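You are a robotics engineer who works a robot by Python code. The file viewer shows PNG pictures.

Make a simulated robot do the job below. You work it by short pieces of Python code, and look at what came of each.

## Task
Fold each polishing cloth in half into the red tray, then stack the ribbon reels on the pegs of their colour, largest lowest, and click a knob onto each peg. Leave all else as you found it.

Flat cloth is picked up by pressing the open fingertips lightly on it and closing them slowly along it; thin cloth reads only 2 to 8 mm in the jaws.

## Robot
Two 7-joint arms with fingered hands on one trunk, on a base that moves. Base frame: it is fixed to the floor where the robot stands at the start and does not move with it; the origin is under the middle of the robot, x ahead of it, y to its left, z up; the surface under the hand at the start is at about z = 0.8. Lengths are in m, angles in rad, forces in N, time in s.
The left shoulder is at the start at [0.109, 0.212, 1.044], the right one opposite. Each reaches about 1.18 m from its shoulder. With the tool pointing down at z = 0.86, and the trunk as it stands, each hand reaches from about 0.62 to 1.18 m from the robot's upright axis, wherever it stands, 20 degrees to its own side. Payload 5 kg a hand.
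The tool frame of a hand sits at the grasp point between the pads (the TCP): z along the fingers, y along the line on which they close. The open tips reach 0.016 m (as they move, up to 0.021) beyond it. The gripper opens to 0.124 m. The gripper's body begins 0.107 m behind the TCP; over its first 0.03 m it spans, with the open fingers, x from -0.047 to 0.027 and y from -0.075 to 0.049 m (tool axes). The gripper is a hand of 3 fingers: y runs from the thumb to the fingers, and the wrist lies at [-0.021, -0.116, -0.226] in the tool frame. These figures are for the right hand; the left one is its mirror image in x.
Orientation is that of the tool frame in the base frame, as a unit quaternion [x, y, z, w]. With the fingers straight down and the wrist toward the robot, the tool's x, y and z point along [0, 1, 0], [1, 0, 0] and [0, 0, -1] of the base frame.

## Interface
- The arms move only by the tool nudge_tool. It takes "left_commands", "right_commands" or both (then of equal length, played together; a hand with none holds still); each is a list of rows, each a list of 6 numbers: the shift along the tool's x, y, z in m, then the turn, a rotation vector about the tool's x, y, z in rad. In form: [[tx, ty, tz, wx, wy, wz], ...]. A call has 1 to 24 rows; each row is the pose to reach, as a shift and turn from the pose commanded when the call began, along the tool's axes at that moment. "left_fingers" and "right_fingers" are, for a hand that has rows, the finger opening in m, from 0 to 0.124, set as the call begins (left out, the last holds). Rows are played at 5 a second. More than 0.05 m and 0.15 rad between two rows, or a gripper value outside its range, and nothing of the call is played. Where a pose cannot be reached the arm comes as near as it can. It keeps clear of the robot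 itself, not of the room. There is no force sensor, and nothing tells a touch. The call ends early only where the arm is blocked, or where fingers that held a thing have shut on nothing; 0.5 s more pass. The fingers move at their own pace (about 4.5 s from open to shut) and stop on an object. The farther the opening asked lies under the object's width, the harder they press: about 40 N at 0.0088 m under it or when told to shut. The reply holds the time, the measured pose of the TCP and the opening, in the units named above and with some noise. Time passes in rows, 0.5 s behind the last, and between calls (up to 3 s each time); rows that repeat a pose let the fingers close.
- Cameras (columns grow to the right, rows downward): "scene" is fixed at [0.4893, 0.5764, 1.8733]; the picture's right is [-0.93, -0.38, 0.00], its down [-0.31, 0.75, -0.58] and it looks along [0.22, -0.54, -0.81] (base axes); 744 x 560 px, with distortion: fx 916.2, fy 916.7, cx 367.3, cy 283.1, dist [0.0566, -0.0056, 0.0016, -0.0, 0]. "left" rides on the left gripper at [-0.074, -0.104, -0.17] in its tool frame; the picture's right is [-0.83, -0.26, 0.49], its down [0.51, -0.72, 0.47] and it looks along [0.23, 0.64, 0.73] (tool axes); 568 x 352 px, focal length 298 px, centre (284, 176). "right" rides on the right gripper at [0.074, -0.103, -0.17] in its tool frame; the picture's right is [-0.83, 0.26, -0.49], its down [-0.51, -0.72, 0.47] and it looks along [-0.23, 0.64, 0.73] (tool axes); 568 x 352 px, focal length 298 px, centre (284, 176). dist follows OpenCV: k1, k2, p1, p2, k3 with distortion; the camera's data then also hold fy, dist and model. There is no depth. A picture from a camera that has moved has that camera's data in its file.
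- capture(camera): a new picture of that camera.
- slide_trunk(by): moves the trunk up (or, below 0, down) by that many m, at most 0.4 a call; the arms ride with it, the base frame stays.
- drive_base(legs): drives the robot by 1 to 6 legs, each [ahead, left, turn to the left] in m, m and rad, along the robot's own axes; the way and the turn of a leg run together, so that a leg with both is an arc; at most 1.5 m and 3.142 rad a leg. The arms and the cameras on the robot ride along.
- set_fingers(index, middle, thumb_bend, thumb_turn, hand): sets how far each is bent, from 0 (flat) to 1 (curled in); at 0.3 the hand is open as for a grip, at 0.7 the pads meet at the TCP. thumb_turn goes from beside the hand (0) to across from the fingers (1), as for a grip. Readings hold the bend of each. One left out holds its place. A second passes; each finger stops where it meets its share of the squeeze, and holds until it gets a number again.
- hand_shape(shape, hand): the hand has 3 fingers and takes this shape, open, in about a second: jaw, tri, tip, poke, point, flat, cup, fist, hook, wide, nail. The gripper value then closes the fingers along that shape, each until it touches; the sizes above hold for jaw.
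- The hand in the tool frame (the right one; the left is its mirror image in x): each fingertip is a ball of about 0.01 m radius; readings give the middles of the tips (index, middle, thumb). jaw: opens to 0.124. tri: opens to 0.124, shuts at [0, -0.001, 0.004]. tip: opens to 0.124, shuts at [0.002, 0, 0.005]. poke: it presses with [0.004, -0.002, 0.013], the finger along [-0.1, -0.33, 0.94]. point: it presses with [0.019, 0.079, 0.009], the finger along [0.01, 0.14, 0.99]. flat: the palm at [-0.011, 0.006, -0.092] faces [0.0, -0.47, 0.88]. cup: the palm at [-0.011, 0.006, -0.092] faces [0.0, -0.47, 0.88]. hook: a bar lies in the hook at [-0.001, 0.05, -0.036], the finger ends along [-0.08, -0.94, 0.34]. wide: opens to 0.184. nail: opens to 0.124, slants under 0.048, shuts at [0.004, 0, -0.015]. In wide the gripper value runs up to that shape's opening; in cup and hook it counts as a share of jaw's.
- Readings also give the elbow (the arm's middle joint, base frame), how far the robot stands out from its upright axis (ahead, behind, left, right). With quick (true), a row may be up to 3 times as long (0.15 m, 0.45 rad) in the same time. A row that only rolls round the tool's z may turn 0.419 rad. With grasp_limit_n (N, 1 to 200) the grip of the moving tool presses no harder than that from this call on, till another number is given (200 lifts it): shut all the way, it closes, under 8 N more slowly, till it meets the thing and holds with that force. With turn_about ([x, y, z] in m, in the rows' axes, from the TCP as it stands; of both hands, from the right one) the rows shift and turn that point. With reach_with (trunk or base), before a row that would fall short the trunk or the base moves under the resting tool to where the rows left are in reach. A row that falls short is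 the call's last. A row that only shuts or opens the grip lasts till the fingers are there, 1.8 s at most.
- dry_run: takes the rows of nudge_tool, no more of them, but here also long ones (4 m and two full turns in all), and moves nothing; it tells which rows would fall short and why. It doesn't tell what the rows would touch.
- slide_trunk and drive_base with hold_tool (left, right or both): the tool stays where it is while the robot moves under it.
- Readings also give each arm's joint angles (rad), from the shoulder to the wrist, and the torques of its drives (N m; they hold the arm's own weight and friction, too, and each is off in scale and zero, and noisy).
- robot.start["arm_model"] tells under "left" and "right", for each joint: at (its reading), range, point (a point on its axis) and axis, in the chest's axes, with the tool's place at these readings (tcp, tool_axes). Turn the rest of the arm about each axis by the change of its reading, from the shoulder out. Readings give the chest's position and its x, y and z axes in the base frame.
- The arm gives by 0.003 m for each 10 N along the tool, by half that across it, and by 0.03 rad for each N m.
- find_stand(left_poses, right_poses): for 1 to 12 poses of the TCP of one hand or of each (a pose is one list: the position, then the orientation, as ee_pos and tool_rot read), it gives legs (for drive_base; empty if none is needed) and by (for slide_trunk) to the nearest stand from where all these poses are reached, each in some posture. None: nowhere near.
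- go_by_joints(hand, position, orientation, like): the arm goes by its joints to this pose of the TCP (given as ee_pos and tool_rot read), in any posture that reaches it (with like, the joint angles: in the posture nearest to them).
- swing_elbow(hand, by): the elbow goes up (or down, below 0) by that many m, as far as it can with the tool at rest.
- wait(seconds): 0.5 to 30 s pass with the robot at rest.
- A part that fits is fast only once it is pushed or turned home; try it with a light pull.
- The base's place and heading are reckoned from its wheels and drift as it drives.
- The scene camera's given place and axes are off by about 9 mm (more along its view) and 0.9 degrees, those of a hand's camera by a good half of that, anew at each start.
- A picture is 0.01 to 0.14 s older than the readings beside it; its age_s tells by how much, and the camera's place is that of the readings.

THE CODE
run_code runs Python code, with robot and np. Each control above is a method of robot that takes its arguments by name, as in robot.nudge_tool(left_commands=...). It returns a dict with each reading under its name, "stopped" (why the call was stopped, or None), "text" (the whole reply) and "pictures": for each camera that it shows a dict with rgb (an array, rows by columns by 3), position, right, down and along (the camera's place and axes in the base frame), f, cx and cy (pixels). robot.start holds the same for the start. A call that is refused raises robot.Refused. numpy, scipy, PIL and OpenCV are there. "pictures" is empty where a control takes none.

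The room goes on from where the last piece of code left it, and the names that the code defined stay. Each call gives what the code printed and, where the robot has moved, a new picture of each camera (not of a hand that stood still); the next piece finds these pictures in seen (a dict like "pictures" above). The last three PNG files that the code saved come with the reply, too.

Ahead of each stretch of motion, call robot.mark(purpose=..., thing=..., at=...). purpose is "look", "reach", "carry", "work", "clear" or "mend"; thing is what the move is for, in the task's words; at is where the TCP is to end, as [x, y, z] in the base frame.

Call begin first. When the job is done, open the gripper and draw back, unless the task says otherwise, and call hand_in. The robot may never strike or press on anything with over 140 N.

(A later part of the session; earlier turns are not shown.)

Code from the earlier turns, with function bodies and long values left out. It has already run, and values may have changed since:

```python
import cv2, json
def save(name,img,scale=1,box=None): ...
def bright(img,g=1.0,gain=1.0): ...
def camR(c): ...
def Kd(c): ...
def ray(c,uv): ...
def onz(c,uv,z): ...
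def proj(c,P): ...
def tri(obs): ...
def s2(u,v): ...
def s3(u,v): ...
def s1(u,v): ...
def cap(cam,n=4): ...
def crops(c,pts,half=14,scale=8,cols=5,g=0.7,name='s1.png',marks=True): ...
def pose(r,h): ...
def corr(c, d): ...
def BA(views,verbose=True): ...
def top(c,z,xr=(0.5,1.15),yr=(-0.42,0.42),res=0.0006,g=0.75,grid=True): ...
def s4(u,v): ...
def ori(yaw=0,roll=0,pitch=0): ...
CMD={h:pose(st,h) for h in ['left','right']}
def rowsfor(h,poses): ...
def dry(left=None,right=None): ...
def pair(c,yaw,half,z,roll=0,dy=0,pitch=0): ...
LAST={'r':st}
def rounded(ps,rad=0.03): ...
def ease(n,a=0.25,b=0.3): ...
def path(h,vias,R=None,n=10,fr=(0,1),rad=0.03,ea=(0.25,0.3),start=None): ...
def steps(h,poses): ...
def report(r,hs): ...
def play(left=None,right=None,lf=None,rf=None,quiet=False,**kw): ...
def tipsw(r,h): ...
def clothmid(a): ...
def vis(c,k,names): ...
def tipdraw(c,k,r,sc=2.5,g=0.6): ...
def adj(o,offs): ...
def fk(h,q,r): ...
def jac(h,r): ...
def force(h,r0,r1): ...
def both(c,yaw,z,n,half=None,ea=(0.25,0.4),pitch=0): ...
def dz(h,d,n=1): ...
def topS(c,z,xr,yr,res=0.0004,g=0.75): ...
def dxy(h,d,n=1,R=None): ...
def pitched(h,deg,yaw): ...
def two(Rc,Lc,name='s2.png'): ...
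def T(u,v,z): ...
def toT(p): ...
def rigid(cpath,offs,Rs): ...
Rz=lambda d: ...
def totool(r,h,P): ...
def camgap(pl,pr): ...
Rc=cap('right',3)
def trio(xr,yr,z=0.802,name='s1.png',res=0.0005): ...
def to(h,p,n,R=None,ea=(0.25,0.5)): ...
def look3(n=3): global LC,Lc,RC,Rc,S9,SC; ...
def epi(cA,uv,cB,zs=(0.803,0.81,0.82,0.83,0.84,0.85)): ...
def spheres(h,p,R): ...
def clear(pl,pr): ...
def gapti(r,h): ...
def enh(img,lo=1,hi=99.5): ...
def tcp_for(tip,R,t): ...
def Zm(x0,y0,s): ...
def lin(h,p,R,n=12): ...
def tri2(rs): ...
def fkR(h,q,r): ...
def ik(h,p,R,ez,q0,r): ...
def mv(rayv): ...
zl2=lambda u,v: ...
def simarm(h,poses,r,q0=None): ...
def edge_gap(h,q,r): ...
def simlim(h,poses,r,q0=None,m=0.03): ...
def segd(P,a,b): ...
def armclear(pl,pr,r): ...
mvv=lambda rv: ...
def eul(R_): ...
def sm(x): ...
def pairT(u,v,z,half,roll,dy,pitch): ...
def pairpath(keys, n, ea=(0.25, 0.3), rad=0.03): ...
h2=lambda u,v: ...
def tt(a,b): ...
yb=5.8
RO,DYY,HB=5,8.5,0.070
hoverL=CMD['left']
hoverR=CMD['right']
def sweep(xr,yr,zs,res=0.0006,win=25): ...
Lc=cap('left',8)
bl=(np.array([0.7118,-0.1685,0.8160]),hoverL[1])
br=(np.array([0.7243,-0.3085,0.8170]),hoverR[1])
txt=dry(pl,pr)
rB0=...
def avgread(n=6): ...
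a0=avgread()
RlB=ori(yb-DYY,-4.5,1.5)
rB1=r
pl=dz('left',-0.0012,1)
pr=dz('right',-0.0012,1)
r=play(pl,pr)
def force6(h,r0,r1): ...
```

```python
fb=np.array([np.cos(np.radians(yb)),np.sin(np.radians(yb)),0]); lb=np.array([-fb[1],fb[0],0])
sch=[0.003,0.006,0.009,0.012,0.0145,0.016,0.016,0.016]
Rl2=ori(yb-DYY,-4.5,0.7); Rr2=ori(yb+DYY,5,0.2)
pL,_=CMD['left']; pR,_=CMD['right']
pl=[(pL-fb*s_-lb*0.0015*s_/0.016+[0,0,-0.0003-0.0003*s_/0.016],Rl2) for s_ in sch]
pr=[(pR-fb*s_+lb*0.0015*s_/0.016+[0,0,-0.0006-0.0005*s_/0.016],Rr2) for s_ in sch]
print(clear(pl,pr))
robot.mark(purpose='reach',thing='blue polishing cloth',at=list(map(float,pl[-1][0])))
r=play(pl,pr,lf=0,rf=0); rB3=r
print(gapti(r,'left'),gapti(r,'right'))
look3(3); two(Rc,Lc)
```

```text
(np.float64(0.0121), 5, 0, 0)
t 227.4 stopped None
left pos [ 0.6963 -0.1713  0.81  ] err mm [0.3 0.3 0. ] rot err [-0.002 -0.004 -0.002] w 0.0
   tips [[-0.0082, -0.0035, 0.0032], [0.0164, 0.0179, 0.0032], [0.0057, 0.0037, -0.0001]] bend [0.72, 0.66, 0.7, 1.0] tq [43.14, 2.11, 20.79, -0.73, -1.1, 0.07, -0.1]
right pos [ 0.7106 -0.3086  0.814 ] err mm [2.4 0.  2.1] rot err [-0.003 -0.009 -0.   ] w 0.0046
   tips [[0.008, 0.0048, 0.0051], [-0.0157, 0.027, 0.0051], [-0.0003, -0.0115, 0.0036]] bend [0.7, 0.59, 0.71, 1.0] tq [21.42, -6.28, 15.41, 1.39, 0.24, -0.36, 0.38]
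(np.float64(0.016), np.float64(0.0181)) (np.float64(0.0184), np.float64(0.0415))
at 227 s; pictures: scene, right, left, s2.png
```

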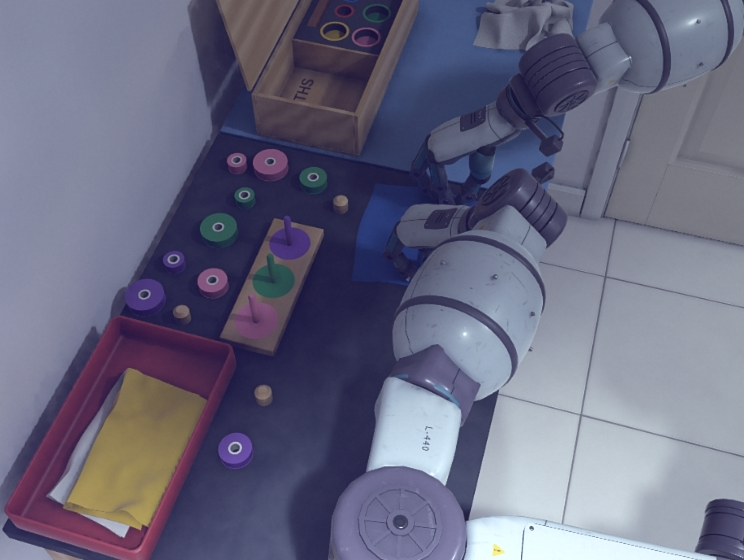

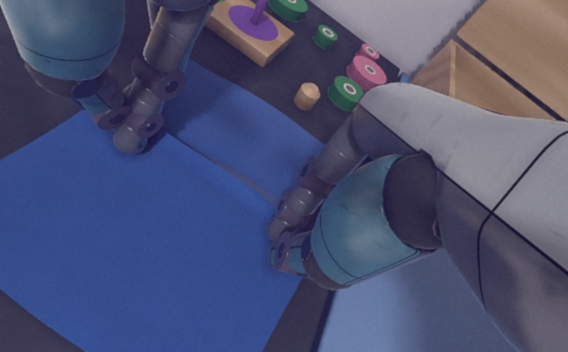

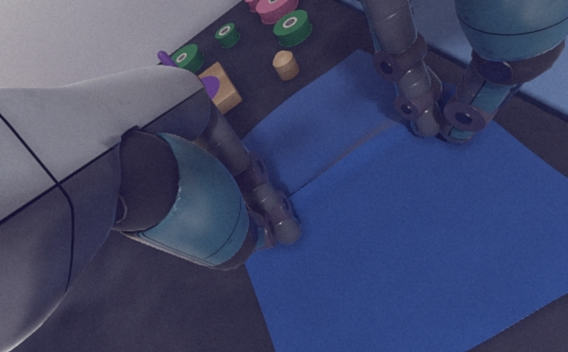

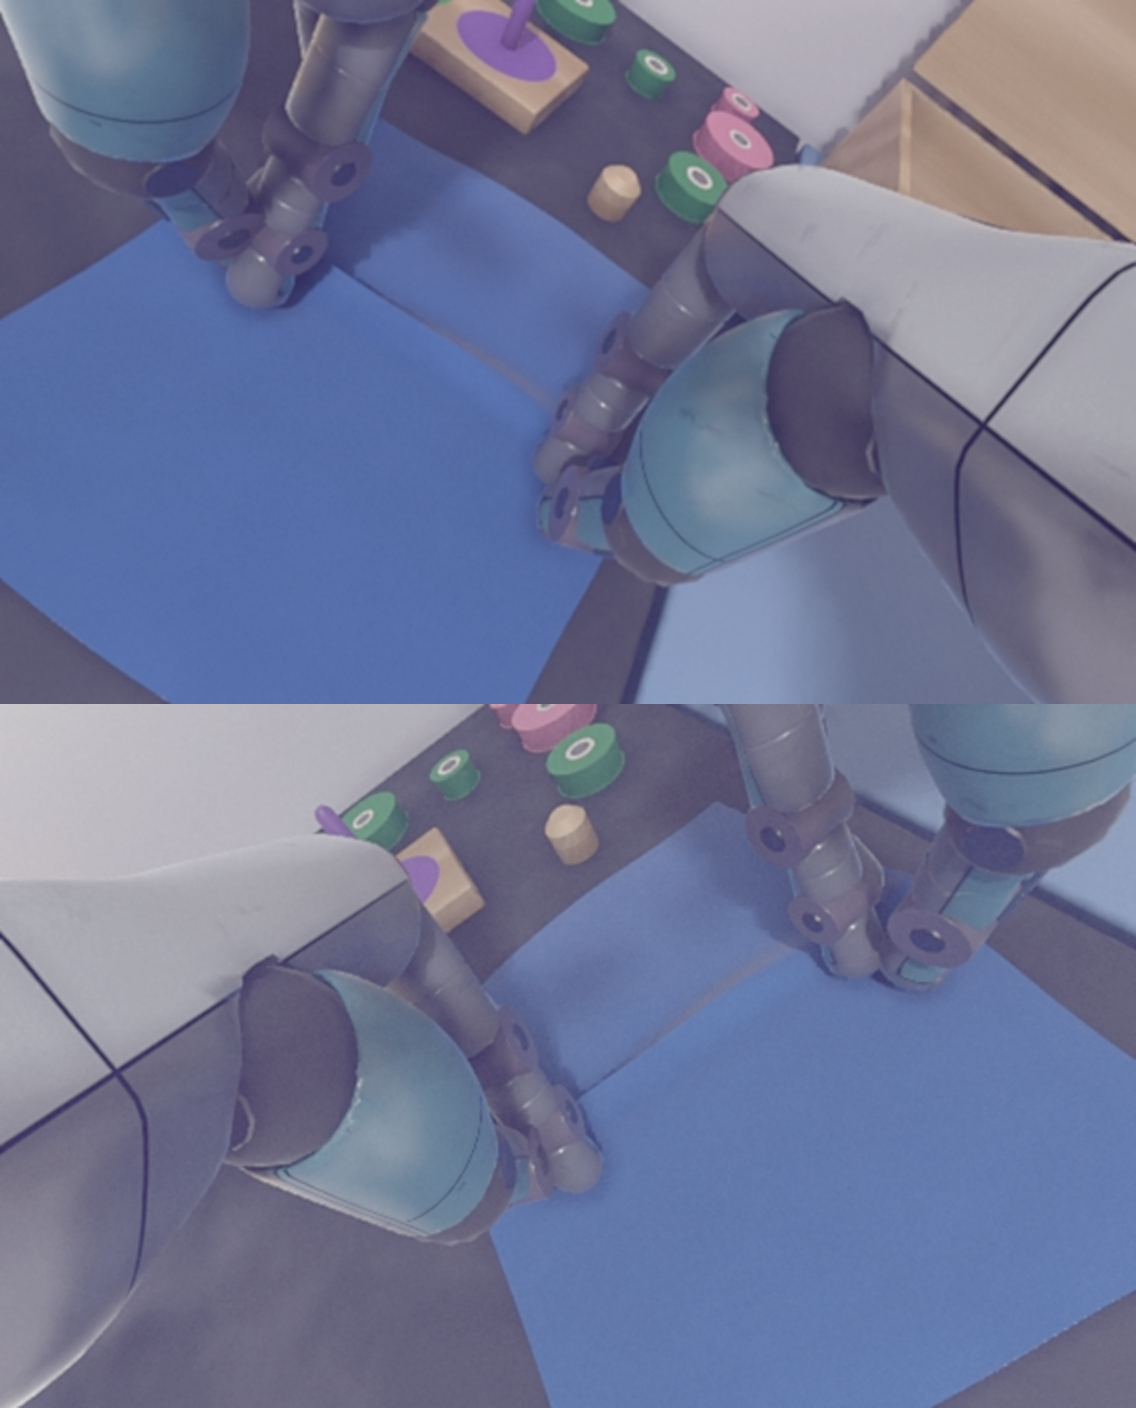

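```python
r=LAST['r']
for h in ['left','right']: print(h,tipsw(r,h).round(4),force(h,rB0,r).round(2))
trio((0.56,0.88),(-0.38,-0.09),0.805,'s1.png',0.0006)
a=tipdraw(Rc,'right',r,4,0.6); b=tipdraw(Lc,'left',r,4,0.5)
save('s2.png',np.vstack([np.hstack([a[250:800,200:900],a[650:1200,900:1600]]),np.hstack([b[650:1200,750:1450],b[200:750,1400:2100]])]))
```

```text
left [[ 0.6924 -0.1795  0.8075]
 [ 0.7149 -0.1561  0.8053]
 [ 0.7003 -0.1658  0.8096]] [-1.17  0.14  2.48]
right [[ 0.7132 -0.2993  0.8096]
 [ 0.7406 -0.3167  0.8078]
 [ 0.6995 -0.3114  0.8103]] [ 1.61 -0.55  8.51]
at 227 s; pictures: s1.png, s2.png
```

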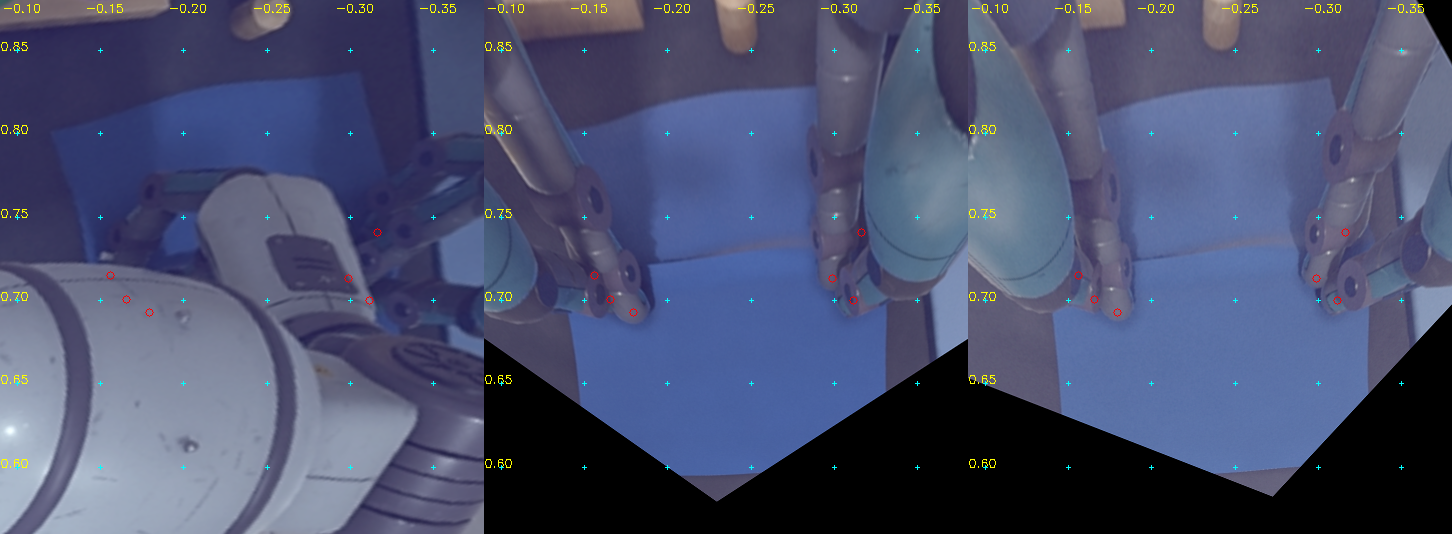

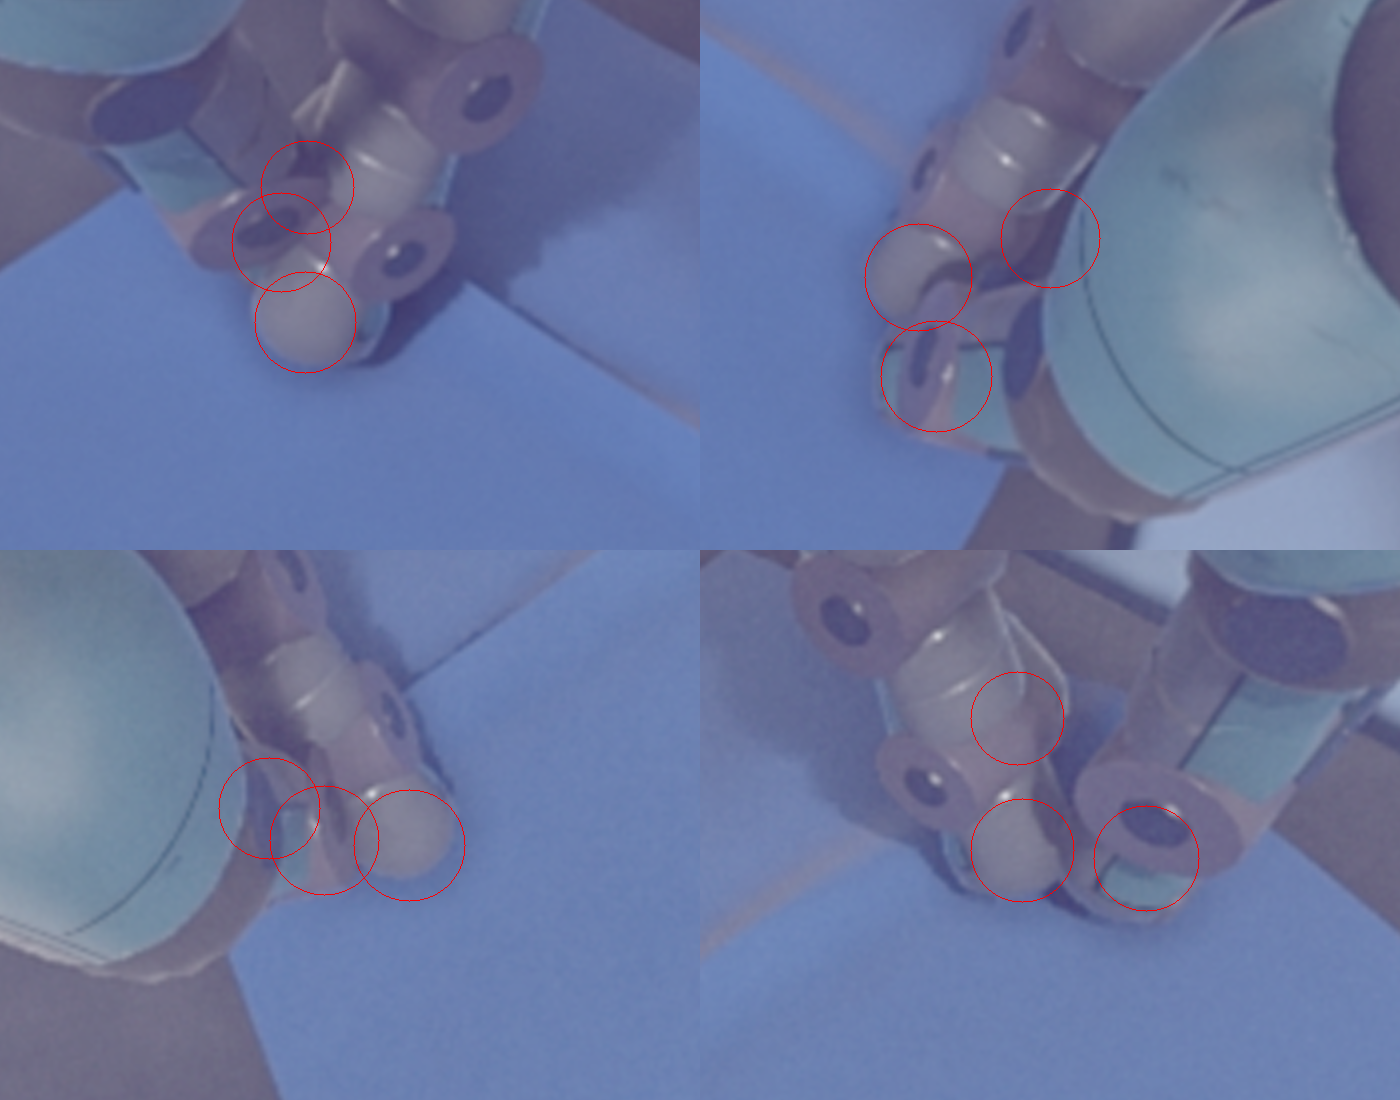

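```python
Rl3=ori(yb-7,-9,0.7); Rr3=ori(yb+9,1.5,1.0)
pl=path('left',[CMD['left'][0]+[0,0,0.016]],Rl3,n=4)
pR=CMD['right'][0]
pr=path('right',[pR+[0,0,0.009],pR+fb*0.009+[0,0,0.011]],Rr3,n=4,rad=0.004)
print(clear(pl,pr),camgap(pl,pr))
robot.mark(purpose='mend',thing='blue polishing cloth',at=list(map(float,pr[-1][0])))
r=play(pl,pr,rf=0.03)
print(gapti(r,'left'),gapti(r,'right'))
look3(3); two(Rc,Lc); trio((0.56,0.88),(-0.38,-0.09),0.805,'s1.png',0.0006)
```

```text
(np.float64(0.0123), 0, 0, 0) 0.04828877859690349
t 228.6 stopped None
left pos [ 0.6978 -0.1714  0.8262] err mm [1.8 0.2 0.2] rot err [-0.004  0.001  0.002] w 0.0
   tips [[-0.0069, -0.0056, 0.0015], [0.0147, 0.0176, 0.0028], [0.0063, 0.0051, -0.0014]] bend [0.73, 0.66, 0.7, 1.0] tq [43.03, 1.59, 21.12, 0.12, -1.24, 0.23, 0.05]
right pos [ 0.7191 -0.3071  0.8225] err mm [ 1.9  0.6 -0.4] rot err [ 0.005 -0.003 -0.002] w 0.0287
   tips [[0.0081, 0.0243, 0.0049], [-0.0158, 0.0241, 0.0055], [-0.0008, -0.0251, 0.0039]] bend [0.6, 0.6, 0.61, 1.0] tq [26.6, -7.39, 19.94, 0.12, -0.38, -1.15, 0.3]
(np.float64(0.0172), np.float64(0.0156)) (np.float64(0.0502), np.float64(0.0515))
at 229 s; pictures: scene, right, left, s2.png, s1.png
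```

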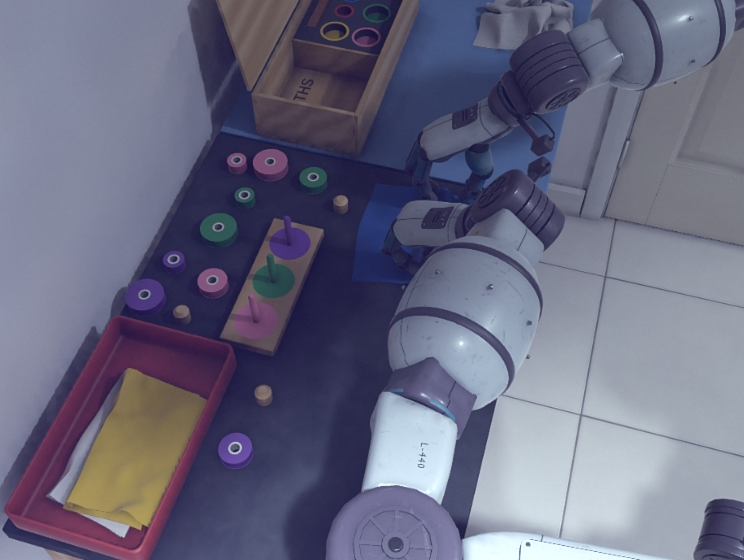

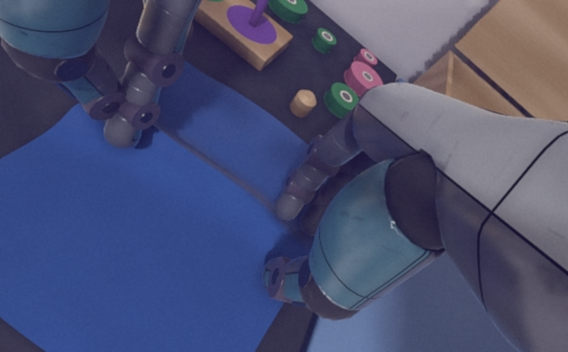

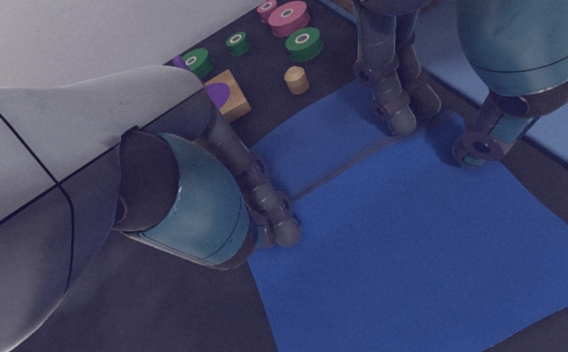

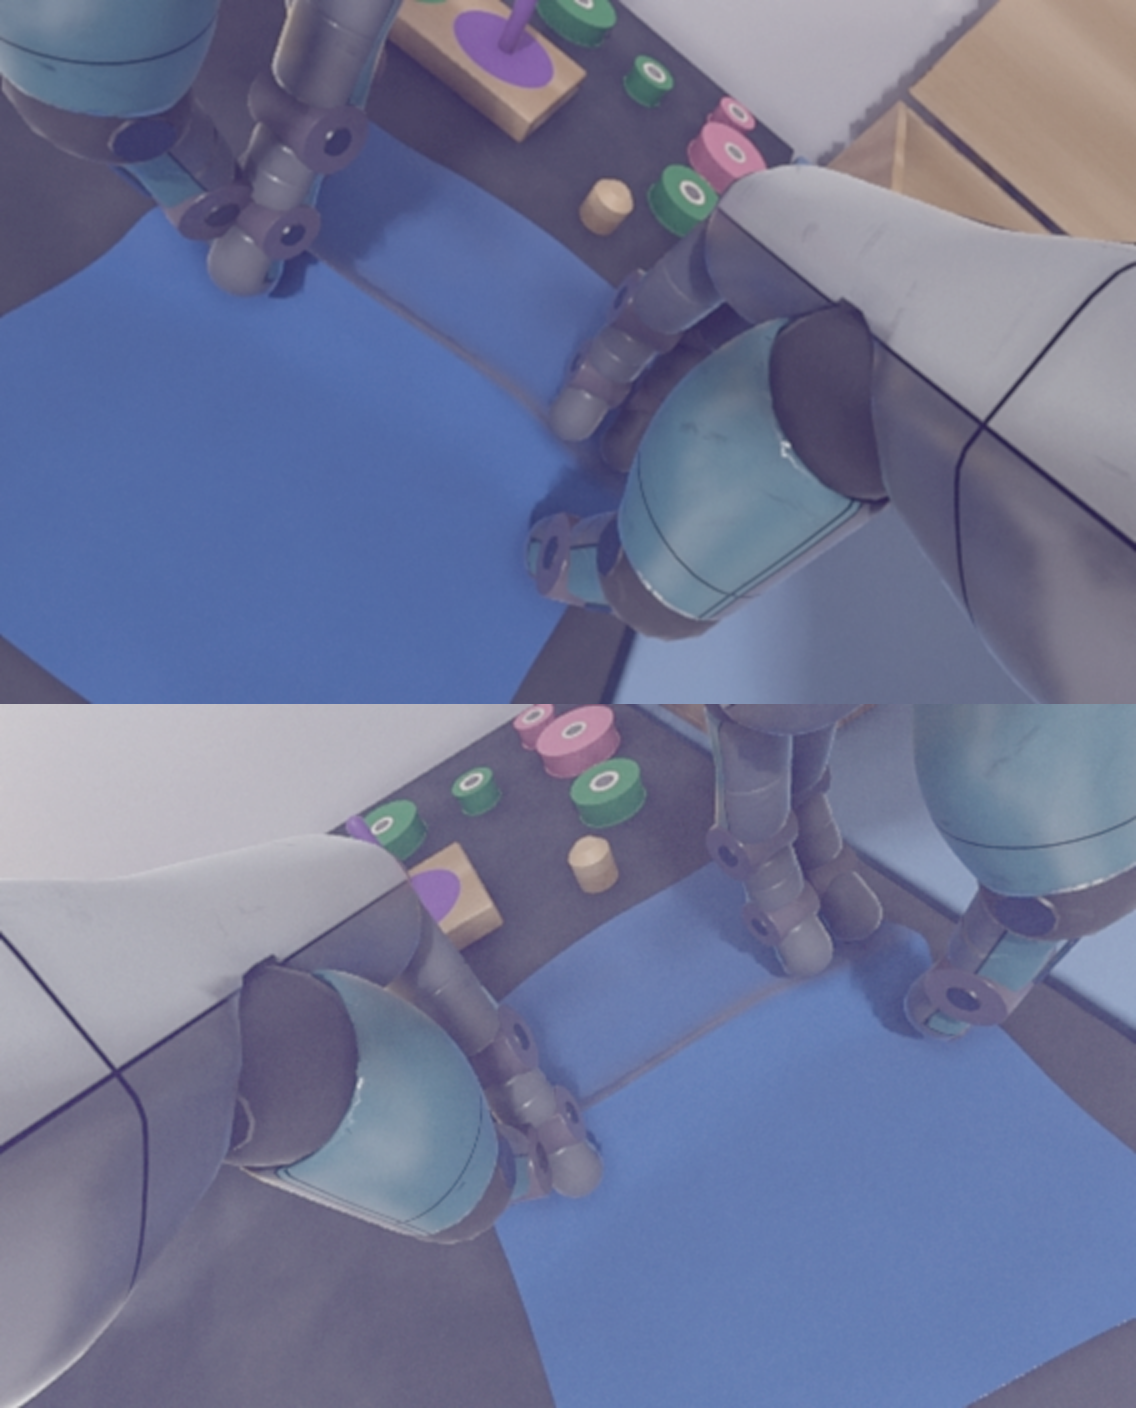

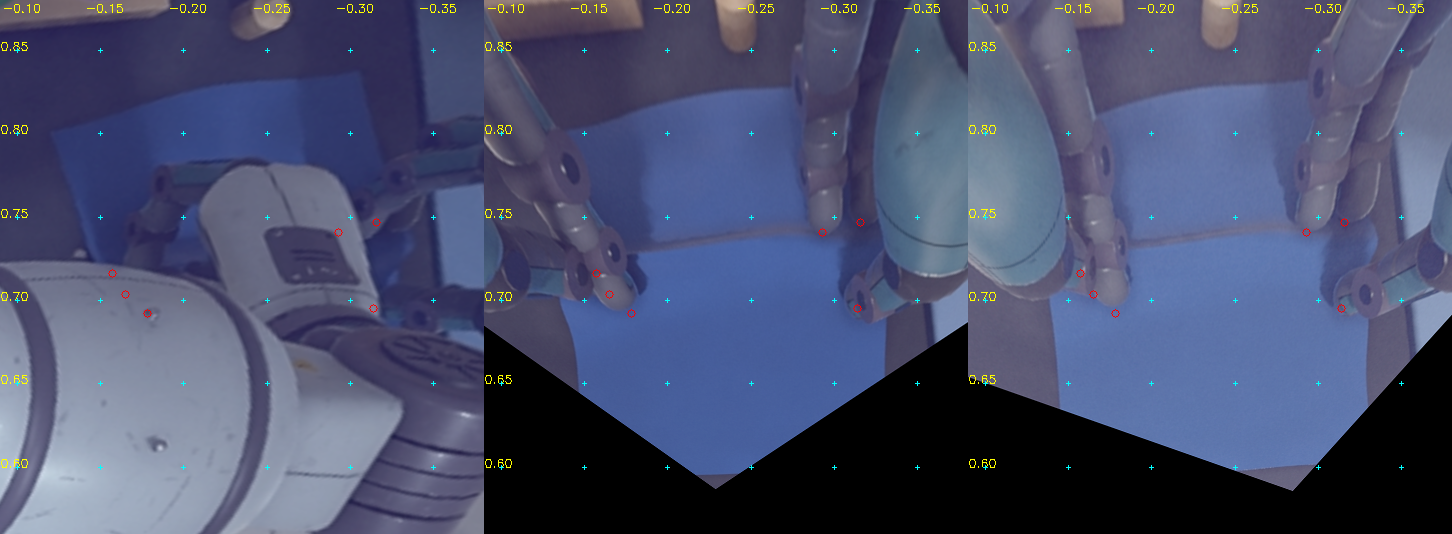

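```python
rA0=LAST['r']
Rr4=ori(yb+9,1.5,0.7)
pr=path('right',[np.array([0.7178,-0.3065,0.8136])],Rr4,n=3,ea=(0.3,0.6))
robot.mark(purpose='reach',thing='blue polishing cloth',at=list(map(float,pr[-1][0])))
r=play(None,pr)
print(tipsw(r,'right').round(4),force('right',rB0,r).round(2),force('right',rA0,r).round(2))
look3(3); two(Rc,Lc)
```

```text
t 229.4 stopped None
right pos [ 0.7192 -0.3058  0.8135] err mm [ 1.4  0.7 -0.1] rot err [ 0.004  0.002 -0.002] w 0.0287
   tips [[0.0081, 0.0243, 0.0049], [-0.0158, 0.0241, 0.0055], [-0.0008, -0.0251, 0.0039]] bend [0.6, 0.61, 0.6, 1.0] tq [27.03, -7.0, 19.54, 0.13, -0.39, -1.22, 0.36]
[[ 0.7405 -0.2917  0.8085]
 [ 0.7464 -0.3148  0.8072]
 [ 0.695  -0.3128  0.8099]] [-0.46  0.13  0.97] [ 0.08  0.16 -0.23]
at 229 s; pictures: scene, right, s2.png
```

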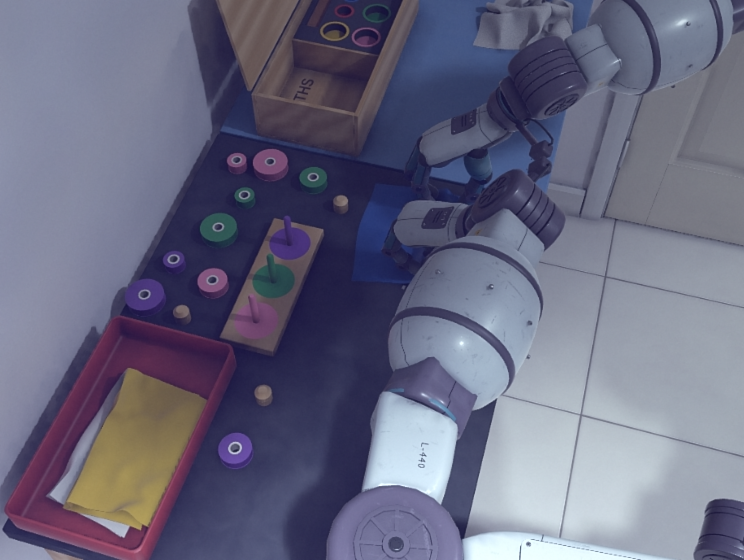

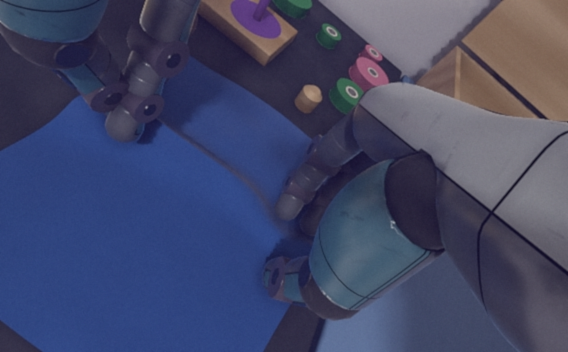

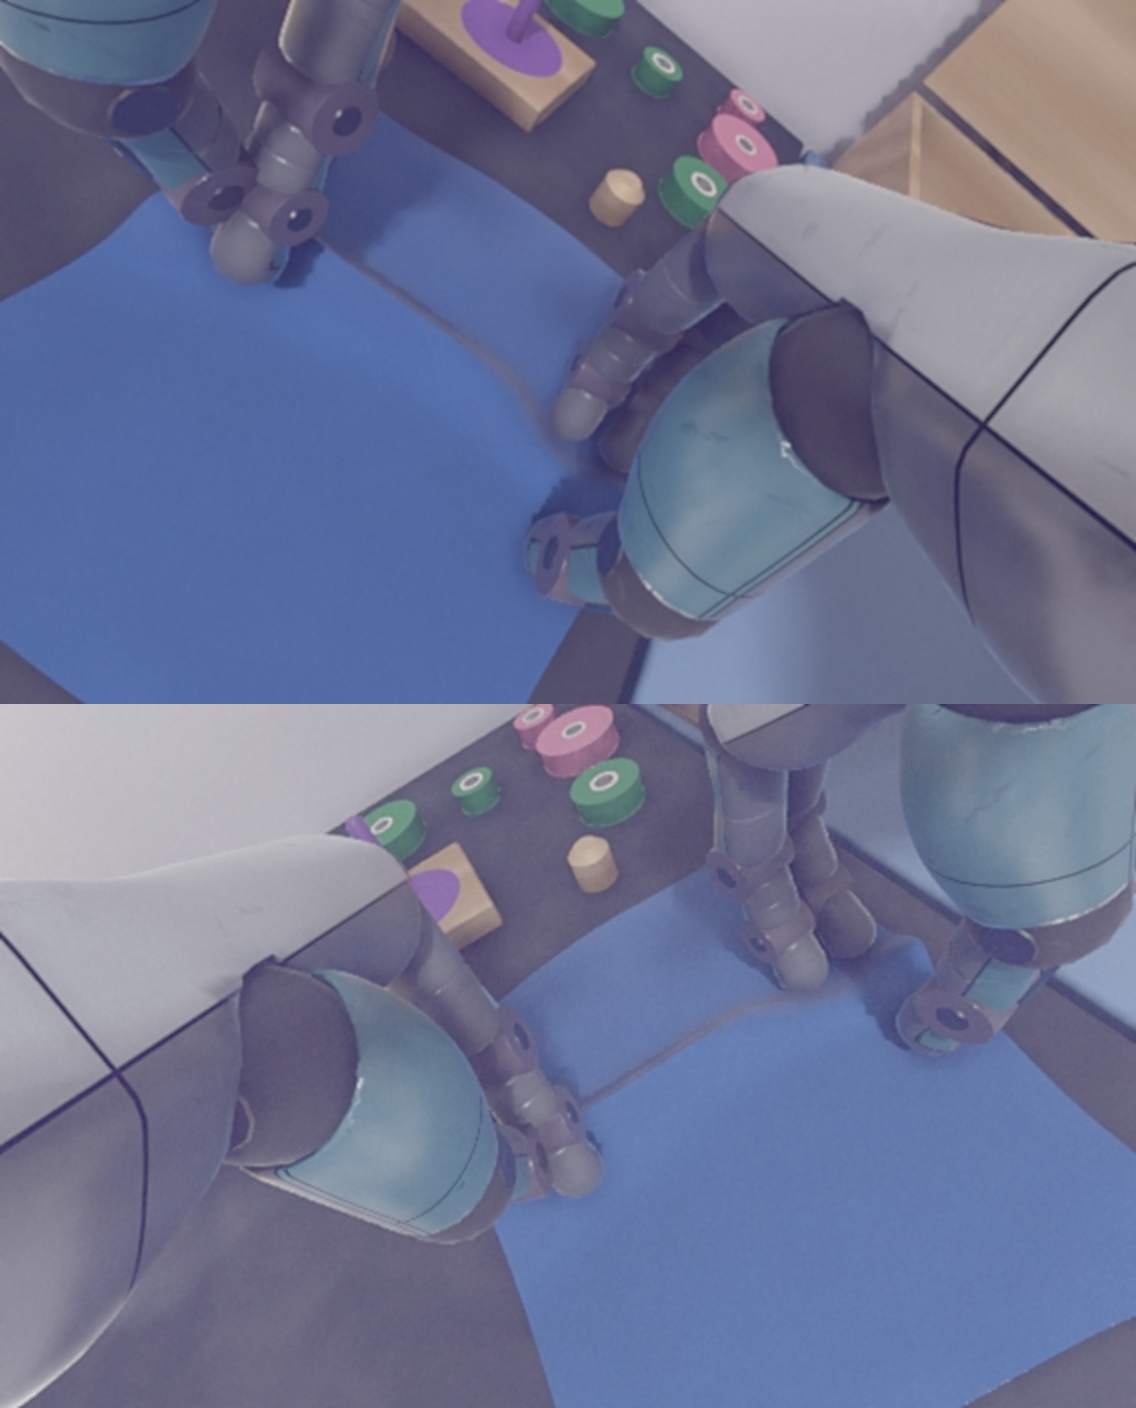

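```python
pR,R_=CMD['right']
pr=[(pR-fb*s_+lb*0.001*s_/0.01+[0,0,-0.0004],R_) for s_ in [0.002,0.004,0.006,0.008,0.0095,0.010,0.010,0.010]]
print(clear([CMD['left']]*8,pr))
r=play(None,pr,rf=0)
print(gapti(r,'right'),tipsw(r,'right').round(4),force('right',rB0,r).round(2))
look3(3); two(Rc,Lc)
```

```text
(np.float64(0.0159), 2, 0, 0)
t 231.5 stopped None
right pos [ 0.7094 -0.3064  0.8133] err mm [1.6 0.1 0.1] rot err [ 0.004  0.002 -0.002] w 0.0
   tips [[0.0088, 0.005, 0.0057], [-0.0153, 0.0008, 0.0048], [-0.0004, -0.0093, 0.0044]] bend [0.69, 0.72, 0.7, 1.0] tq [24.62, -6.28, 18.45, 0.02, -0.57, -0.79, 0.27]
(np.float64(0.0171), np.float64(0.018)) [[ 0.7119 -0.2965  0.8078]
 [ 0.714  -0.3209  0.808 ]
 [ 0.7004 -0.309   0.809 ]] [-0.9   1.01  4.13]
at 232 s; pictures: scene, right, s2.png
```

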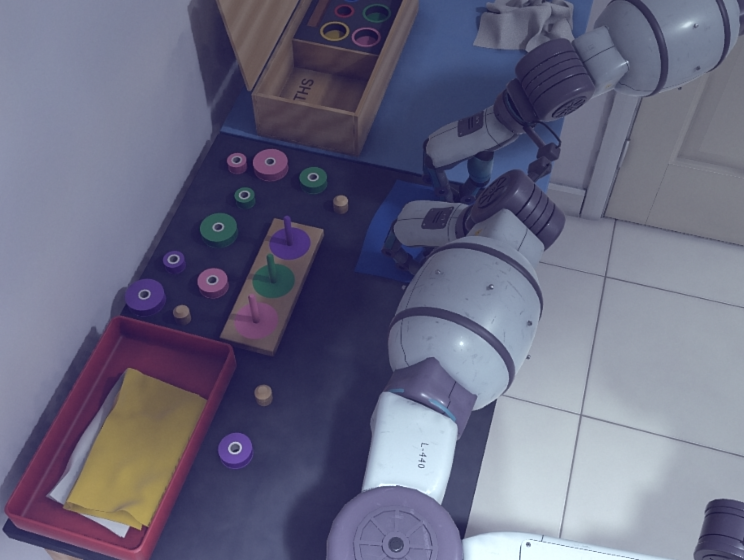

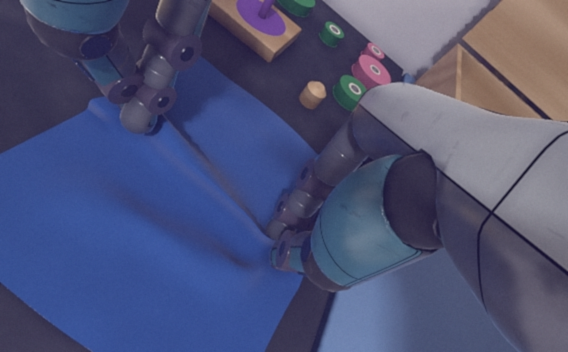

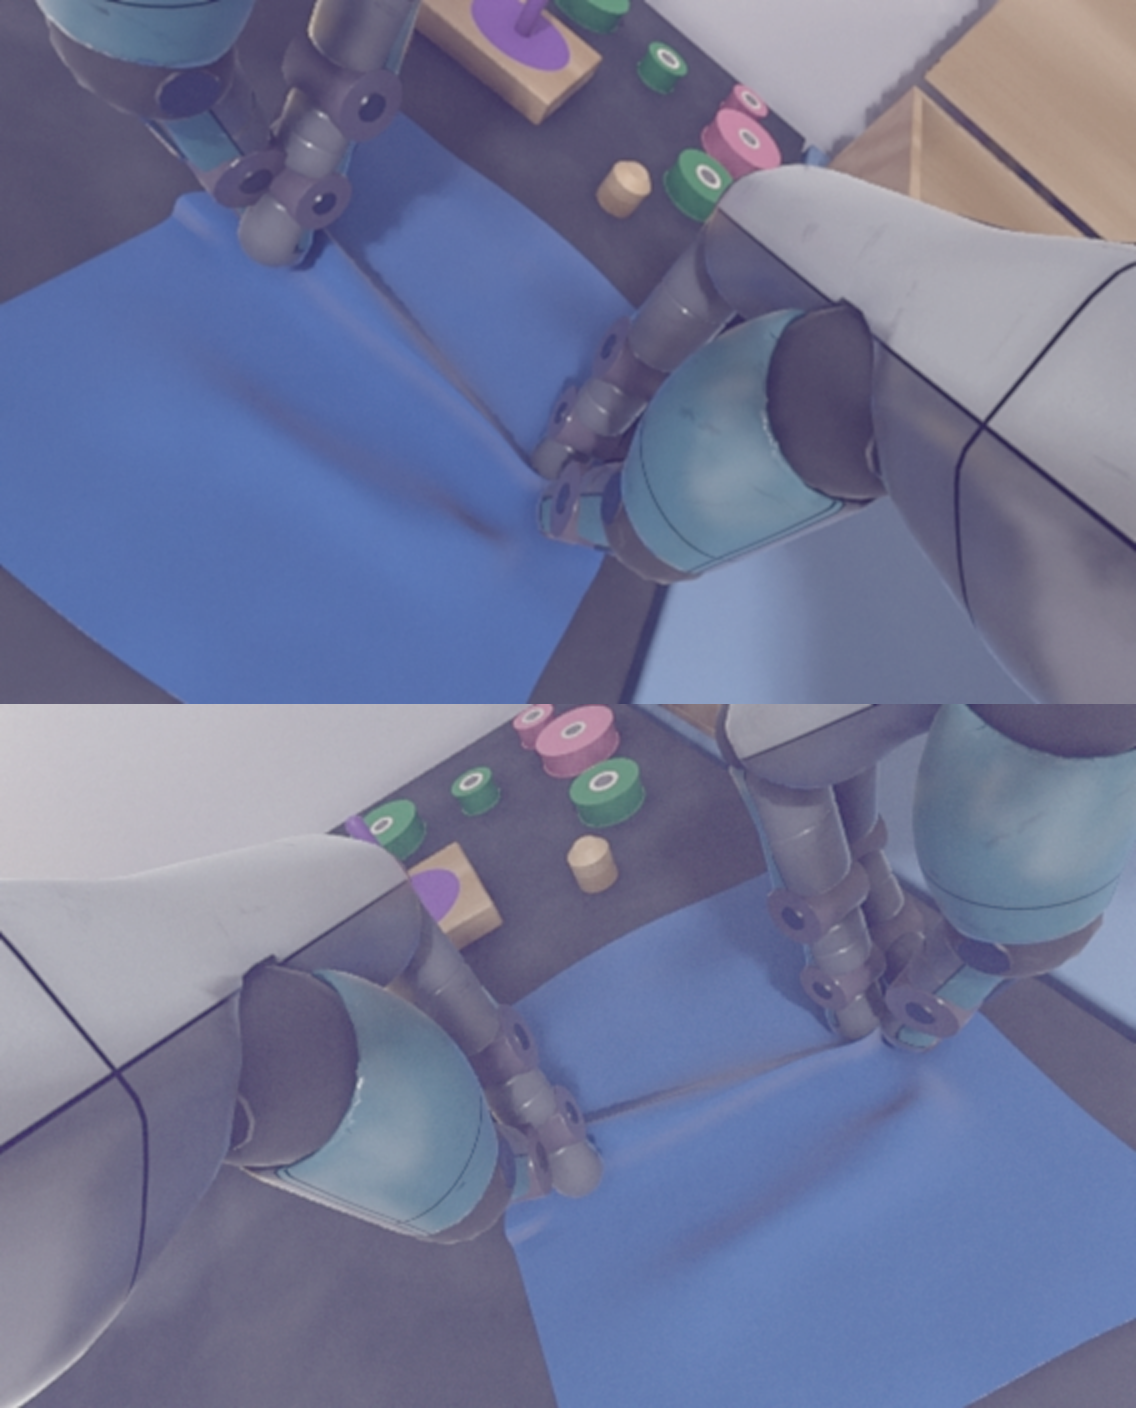

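```python
pL=CMD['left'][0]; pR=CMD['right'][0]
pl=path('left',[np.array([pL[0],pL[1],0.848])],ori(yb-7,-8,0),n=5)
pr=path('right',[np.array([pR[0],pR[1],0.848])],ori(yb+8,4,0),n=5)
print(clear(pl,pr))
robot.mark(purpose='carry',thing='blue polishing cloth',at=list(map(float,pr[-1][0])))
r=play(pl,pr)
print(gapti(r,'left'),gapti(r,'right'))
look3(3); two(Rc,Lc); trio((0.56,0.88),(-0.38,-0.09),0.803,'s1.png',0.0006)
```

```text
(np.float64(0.0143), 3, 0, 0)
t 233.1 stopped None
left pos [ 0.6971 -0.1714  0.8481] err mm [1.1 0.2 0.1] rot err [-0.003 -0.003 -0.   ] w 0.0
   tips [[-0.0069, -0.0056, 0.0015], [0.0147, 0.0176, 0.0028], [0.0063, 0.0051, -0.0014]] bend [0.73, 0.66, 0.7, 1.0] tq [42.87, 1.91, 21.3, -0.12, -1.32, 0.2, -0.03]
right pos [ 0.7098 -0.3061  0.8474] err mm [ 2.   0.4 -0.6] rot err [ 0.001 -0.004  0.004] w 0.0
   tips [[0.0088, 0.005, 0.0057], [-0.0159, 0.0002, 0.0034], [-0.0013, -0.0096, 0.0043]] bend [0.7, 0.72, 0.7, 1.0] tq [25.19, -8.78, 20.04, -0.89, -0.32, -1.38, 0.34]
(np.float64(0.0172), np.float64(0.0156)) (np.float64(0.0178), np.float64(0.0176))
at 233 s; pictures: scene, right, left, s2.png, s1.png
```

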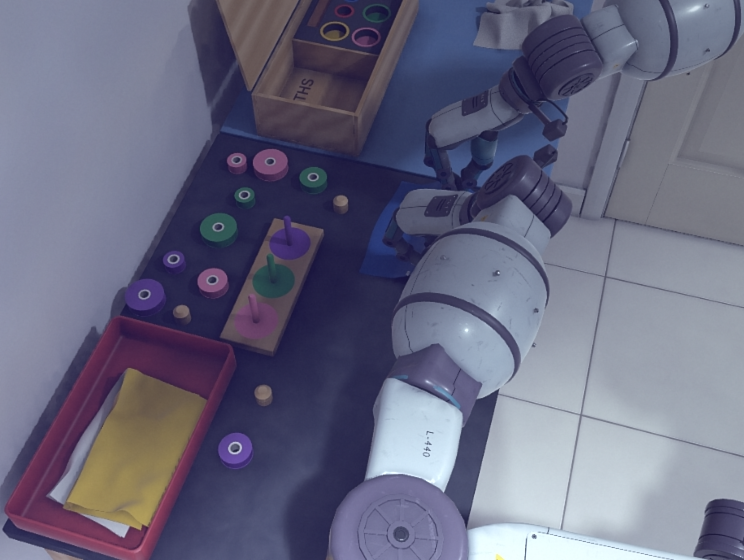

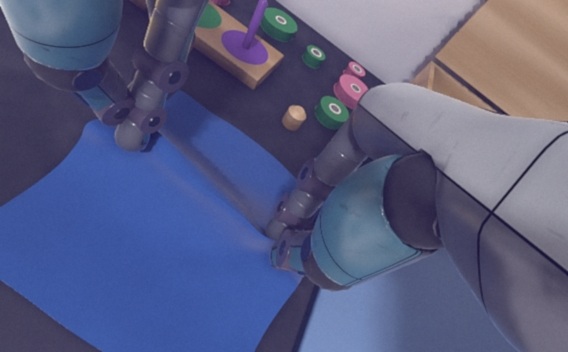

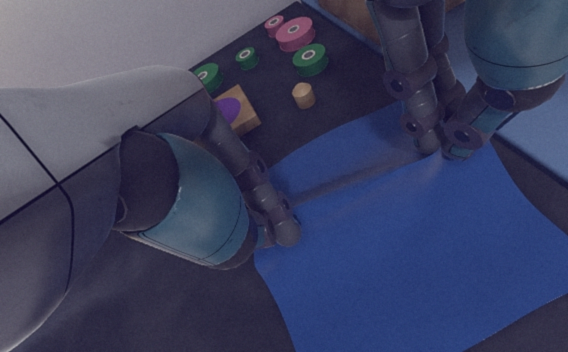

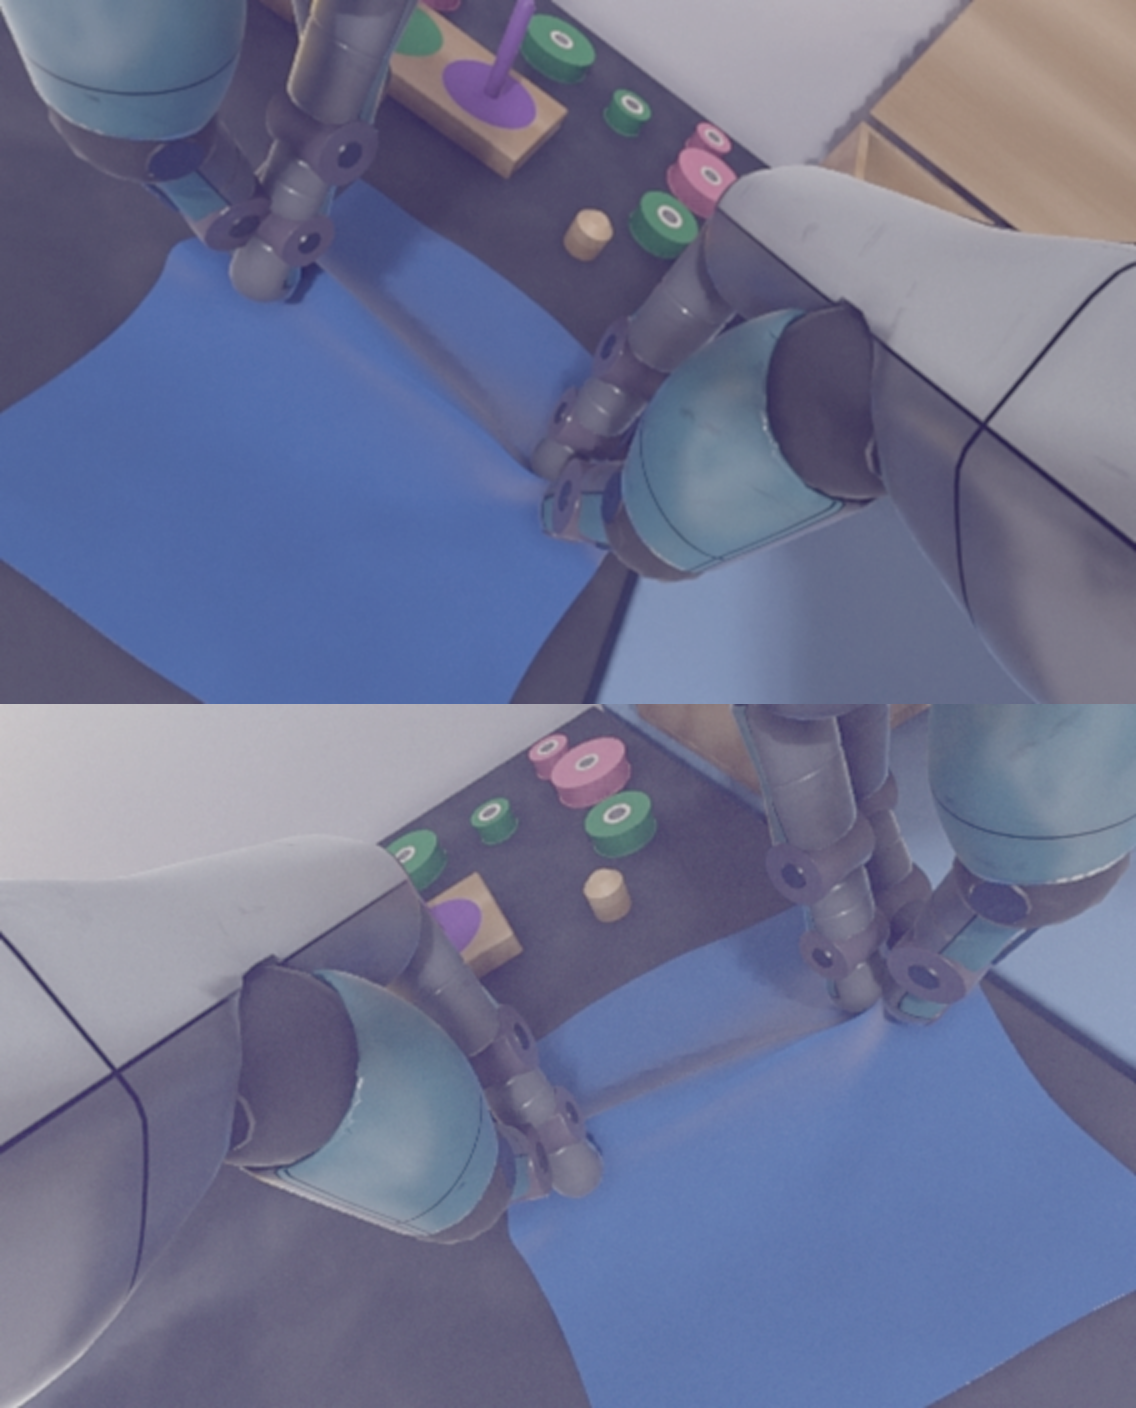

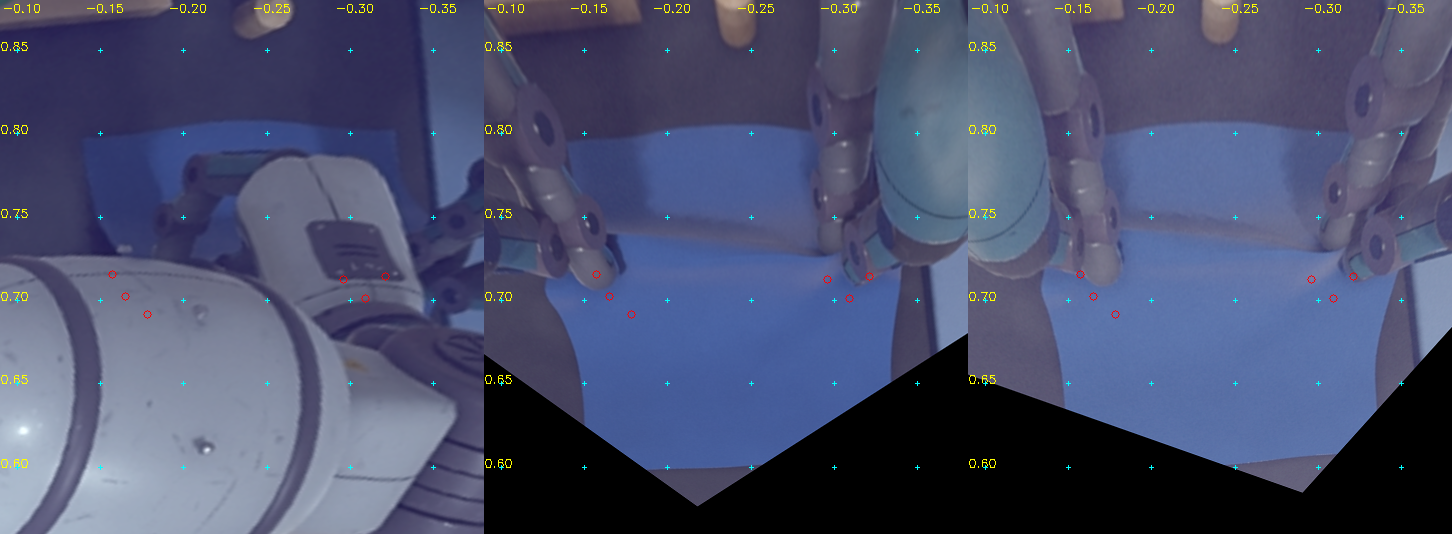

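```python
pL=CMD['left'][0]; pR=CMD['right'][0]
cB=(pL+pR)/2; print(cB,np.linalg.norm(pL-pR),np.degrees(np.arctan2(*(pR-pL)[[0,1]]*[1,-1])))
# keep the two hands' relative place; shift the left back a little so that the fold line is square
OFF={'left':(pL-cB),'right':(pR-cB)}
cpath=path('left',[np.array([cB[0],cB[1],0.95]),np.array([0.735,0.0,0.972]),T(-0.19,0.012,0.972)],n=22,rad=0.06,ea=(0.3,0.3),start=(cB,CMD['left'][1]))
offs={'left':(OFF['left'],OFF['left']-fb*0.003),'right':(OFF['right'],OFF['right']+fb*0.002)}
pl,pr=rigid(cpath,offs,{'left':ori(yb-6,-7.5,0),'right':ori(yb+6,7,0)})
print(steps('left',pl),clear(pl,pr))
for c in cpath: print(c[0].round(3),end=' ')
txt=dry(pl,pr); print(txt[:40])
if txt.startswith('every') and clear(pl,pr)[0]>0.01:
    robot.mark(purpose='carry',thing='blue polishing cloth',at=list(map(float,T(0.025,-0.058,0.85))))
    r=play(pl,pr); print(gapti(r,'left'),gapti(r,'right'))
    look3(3); two(Rc,Lc)
```

```text
[ 0.7019 -0.2391  0.848 ] 0.13541430059226883 4.963690572515614
(np.float64(0.03363537165328432), 0.0017739386107487292) (np.float64(0.0145), 0, 0, 0)
[ 0.702 -0.239  0.852] [ 0.702 -0.239  0.862] [ 0.702 -0.239  0.876] [ 0.702 -0.239  0.895] [ 0.702 -0.235  0.918] [ 0.705 -0.219  0.941] [ 0.709 -0.19   0.954] [ 0.713 -0.157  0.958] [ 0.718 -0.124  0.961] [ 0.722 -0.09   0.964] [ 0.727 -0.057  0.967] [ 0.732 -0.024  0.969] [0.737 0.009 0.971] [0.743 0.042 0.972] [0.749 0.075 0.972] [0.755 0.107 0.972] [0.76  0.135 0.972] [0.765 0.159 0.972] [0.768 0.177 0.972] [0.771 0.191 0.972] [0.772 0.2   0.972] [0.773 0.204 0.972] every row is in reach
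left fingertips at
t 238.1 stopped None
left pos [0.7649 0.2722 0.9717] err mm [ 0.5  0.6 -0.3] rot err [ 0.001 -0.    -0.001] w 0.0
   tips [[-0.0078, -0.0054, 0.0023], [0.0147, 0.0176, 0.0028], [0.0063, 0.0051, -0.0014]] bend [0.73, 0.66, 0.7, 1.0] tq [34.29, -3.27, 21.14, -1.9, -0.74, 0.8, -0.08]
right pos [0.782  0.1375 0.972 ] err mm [0.9 0.3 0. ] rot err [ 0.001 -0.004  0.001] w 0.0
   tips [[0.0088, 0.005, 0.0057], [-0.0159, 0.0002, 0.0034], [-0.0013, -0.0096, 0.0043]] bend [0.7, 0.72, 0.7, 1.0] tq [42.5, 4.01, 19.63, -5.7, -0.96, -0.93, 0.36]
(np.float64(0.018), np.float64(0.0156)) (np.float64(0.0178), np.float64(0.0176))
at 238 s; pictures: scene, right, left, s2.png
```

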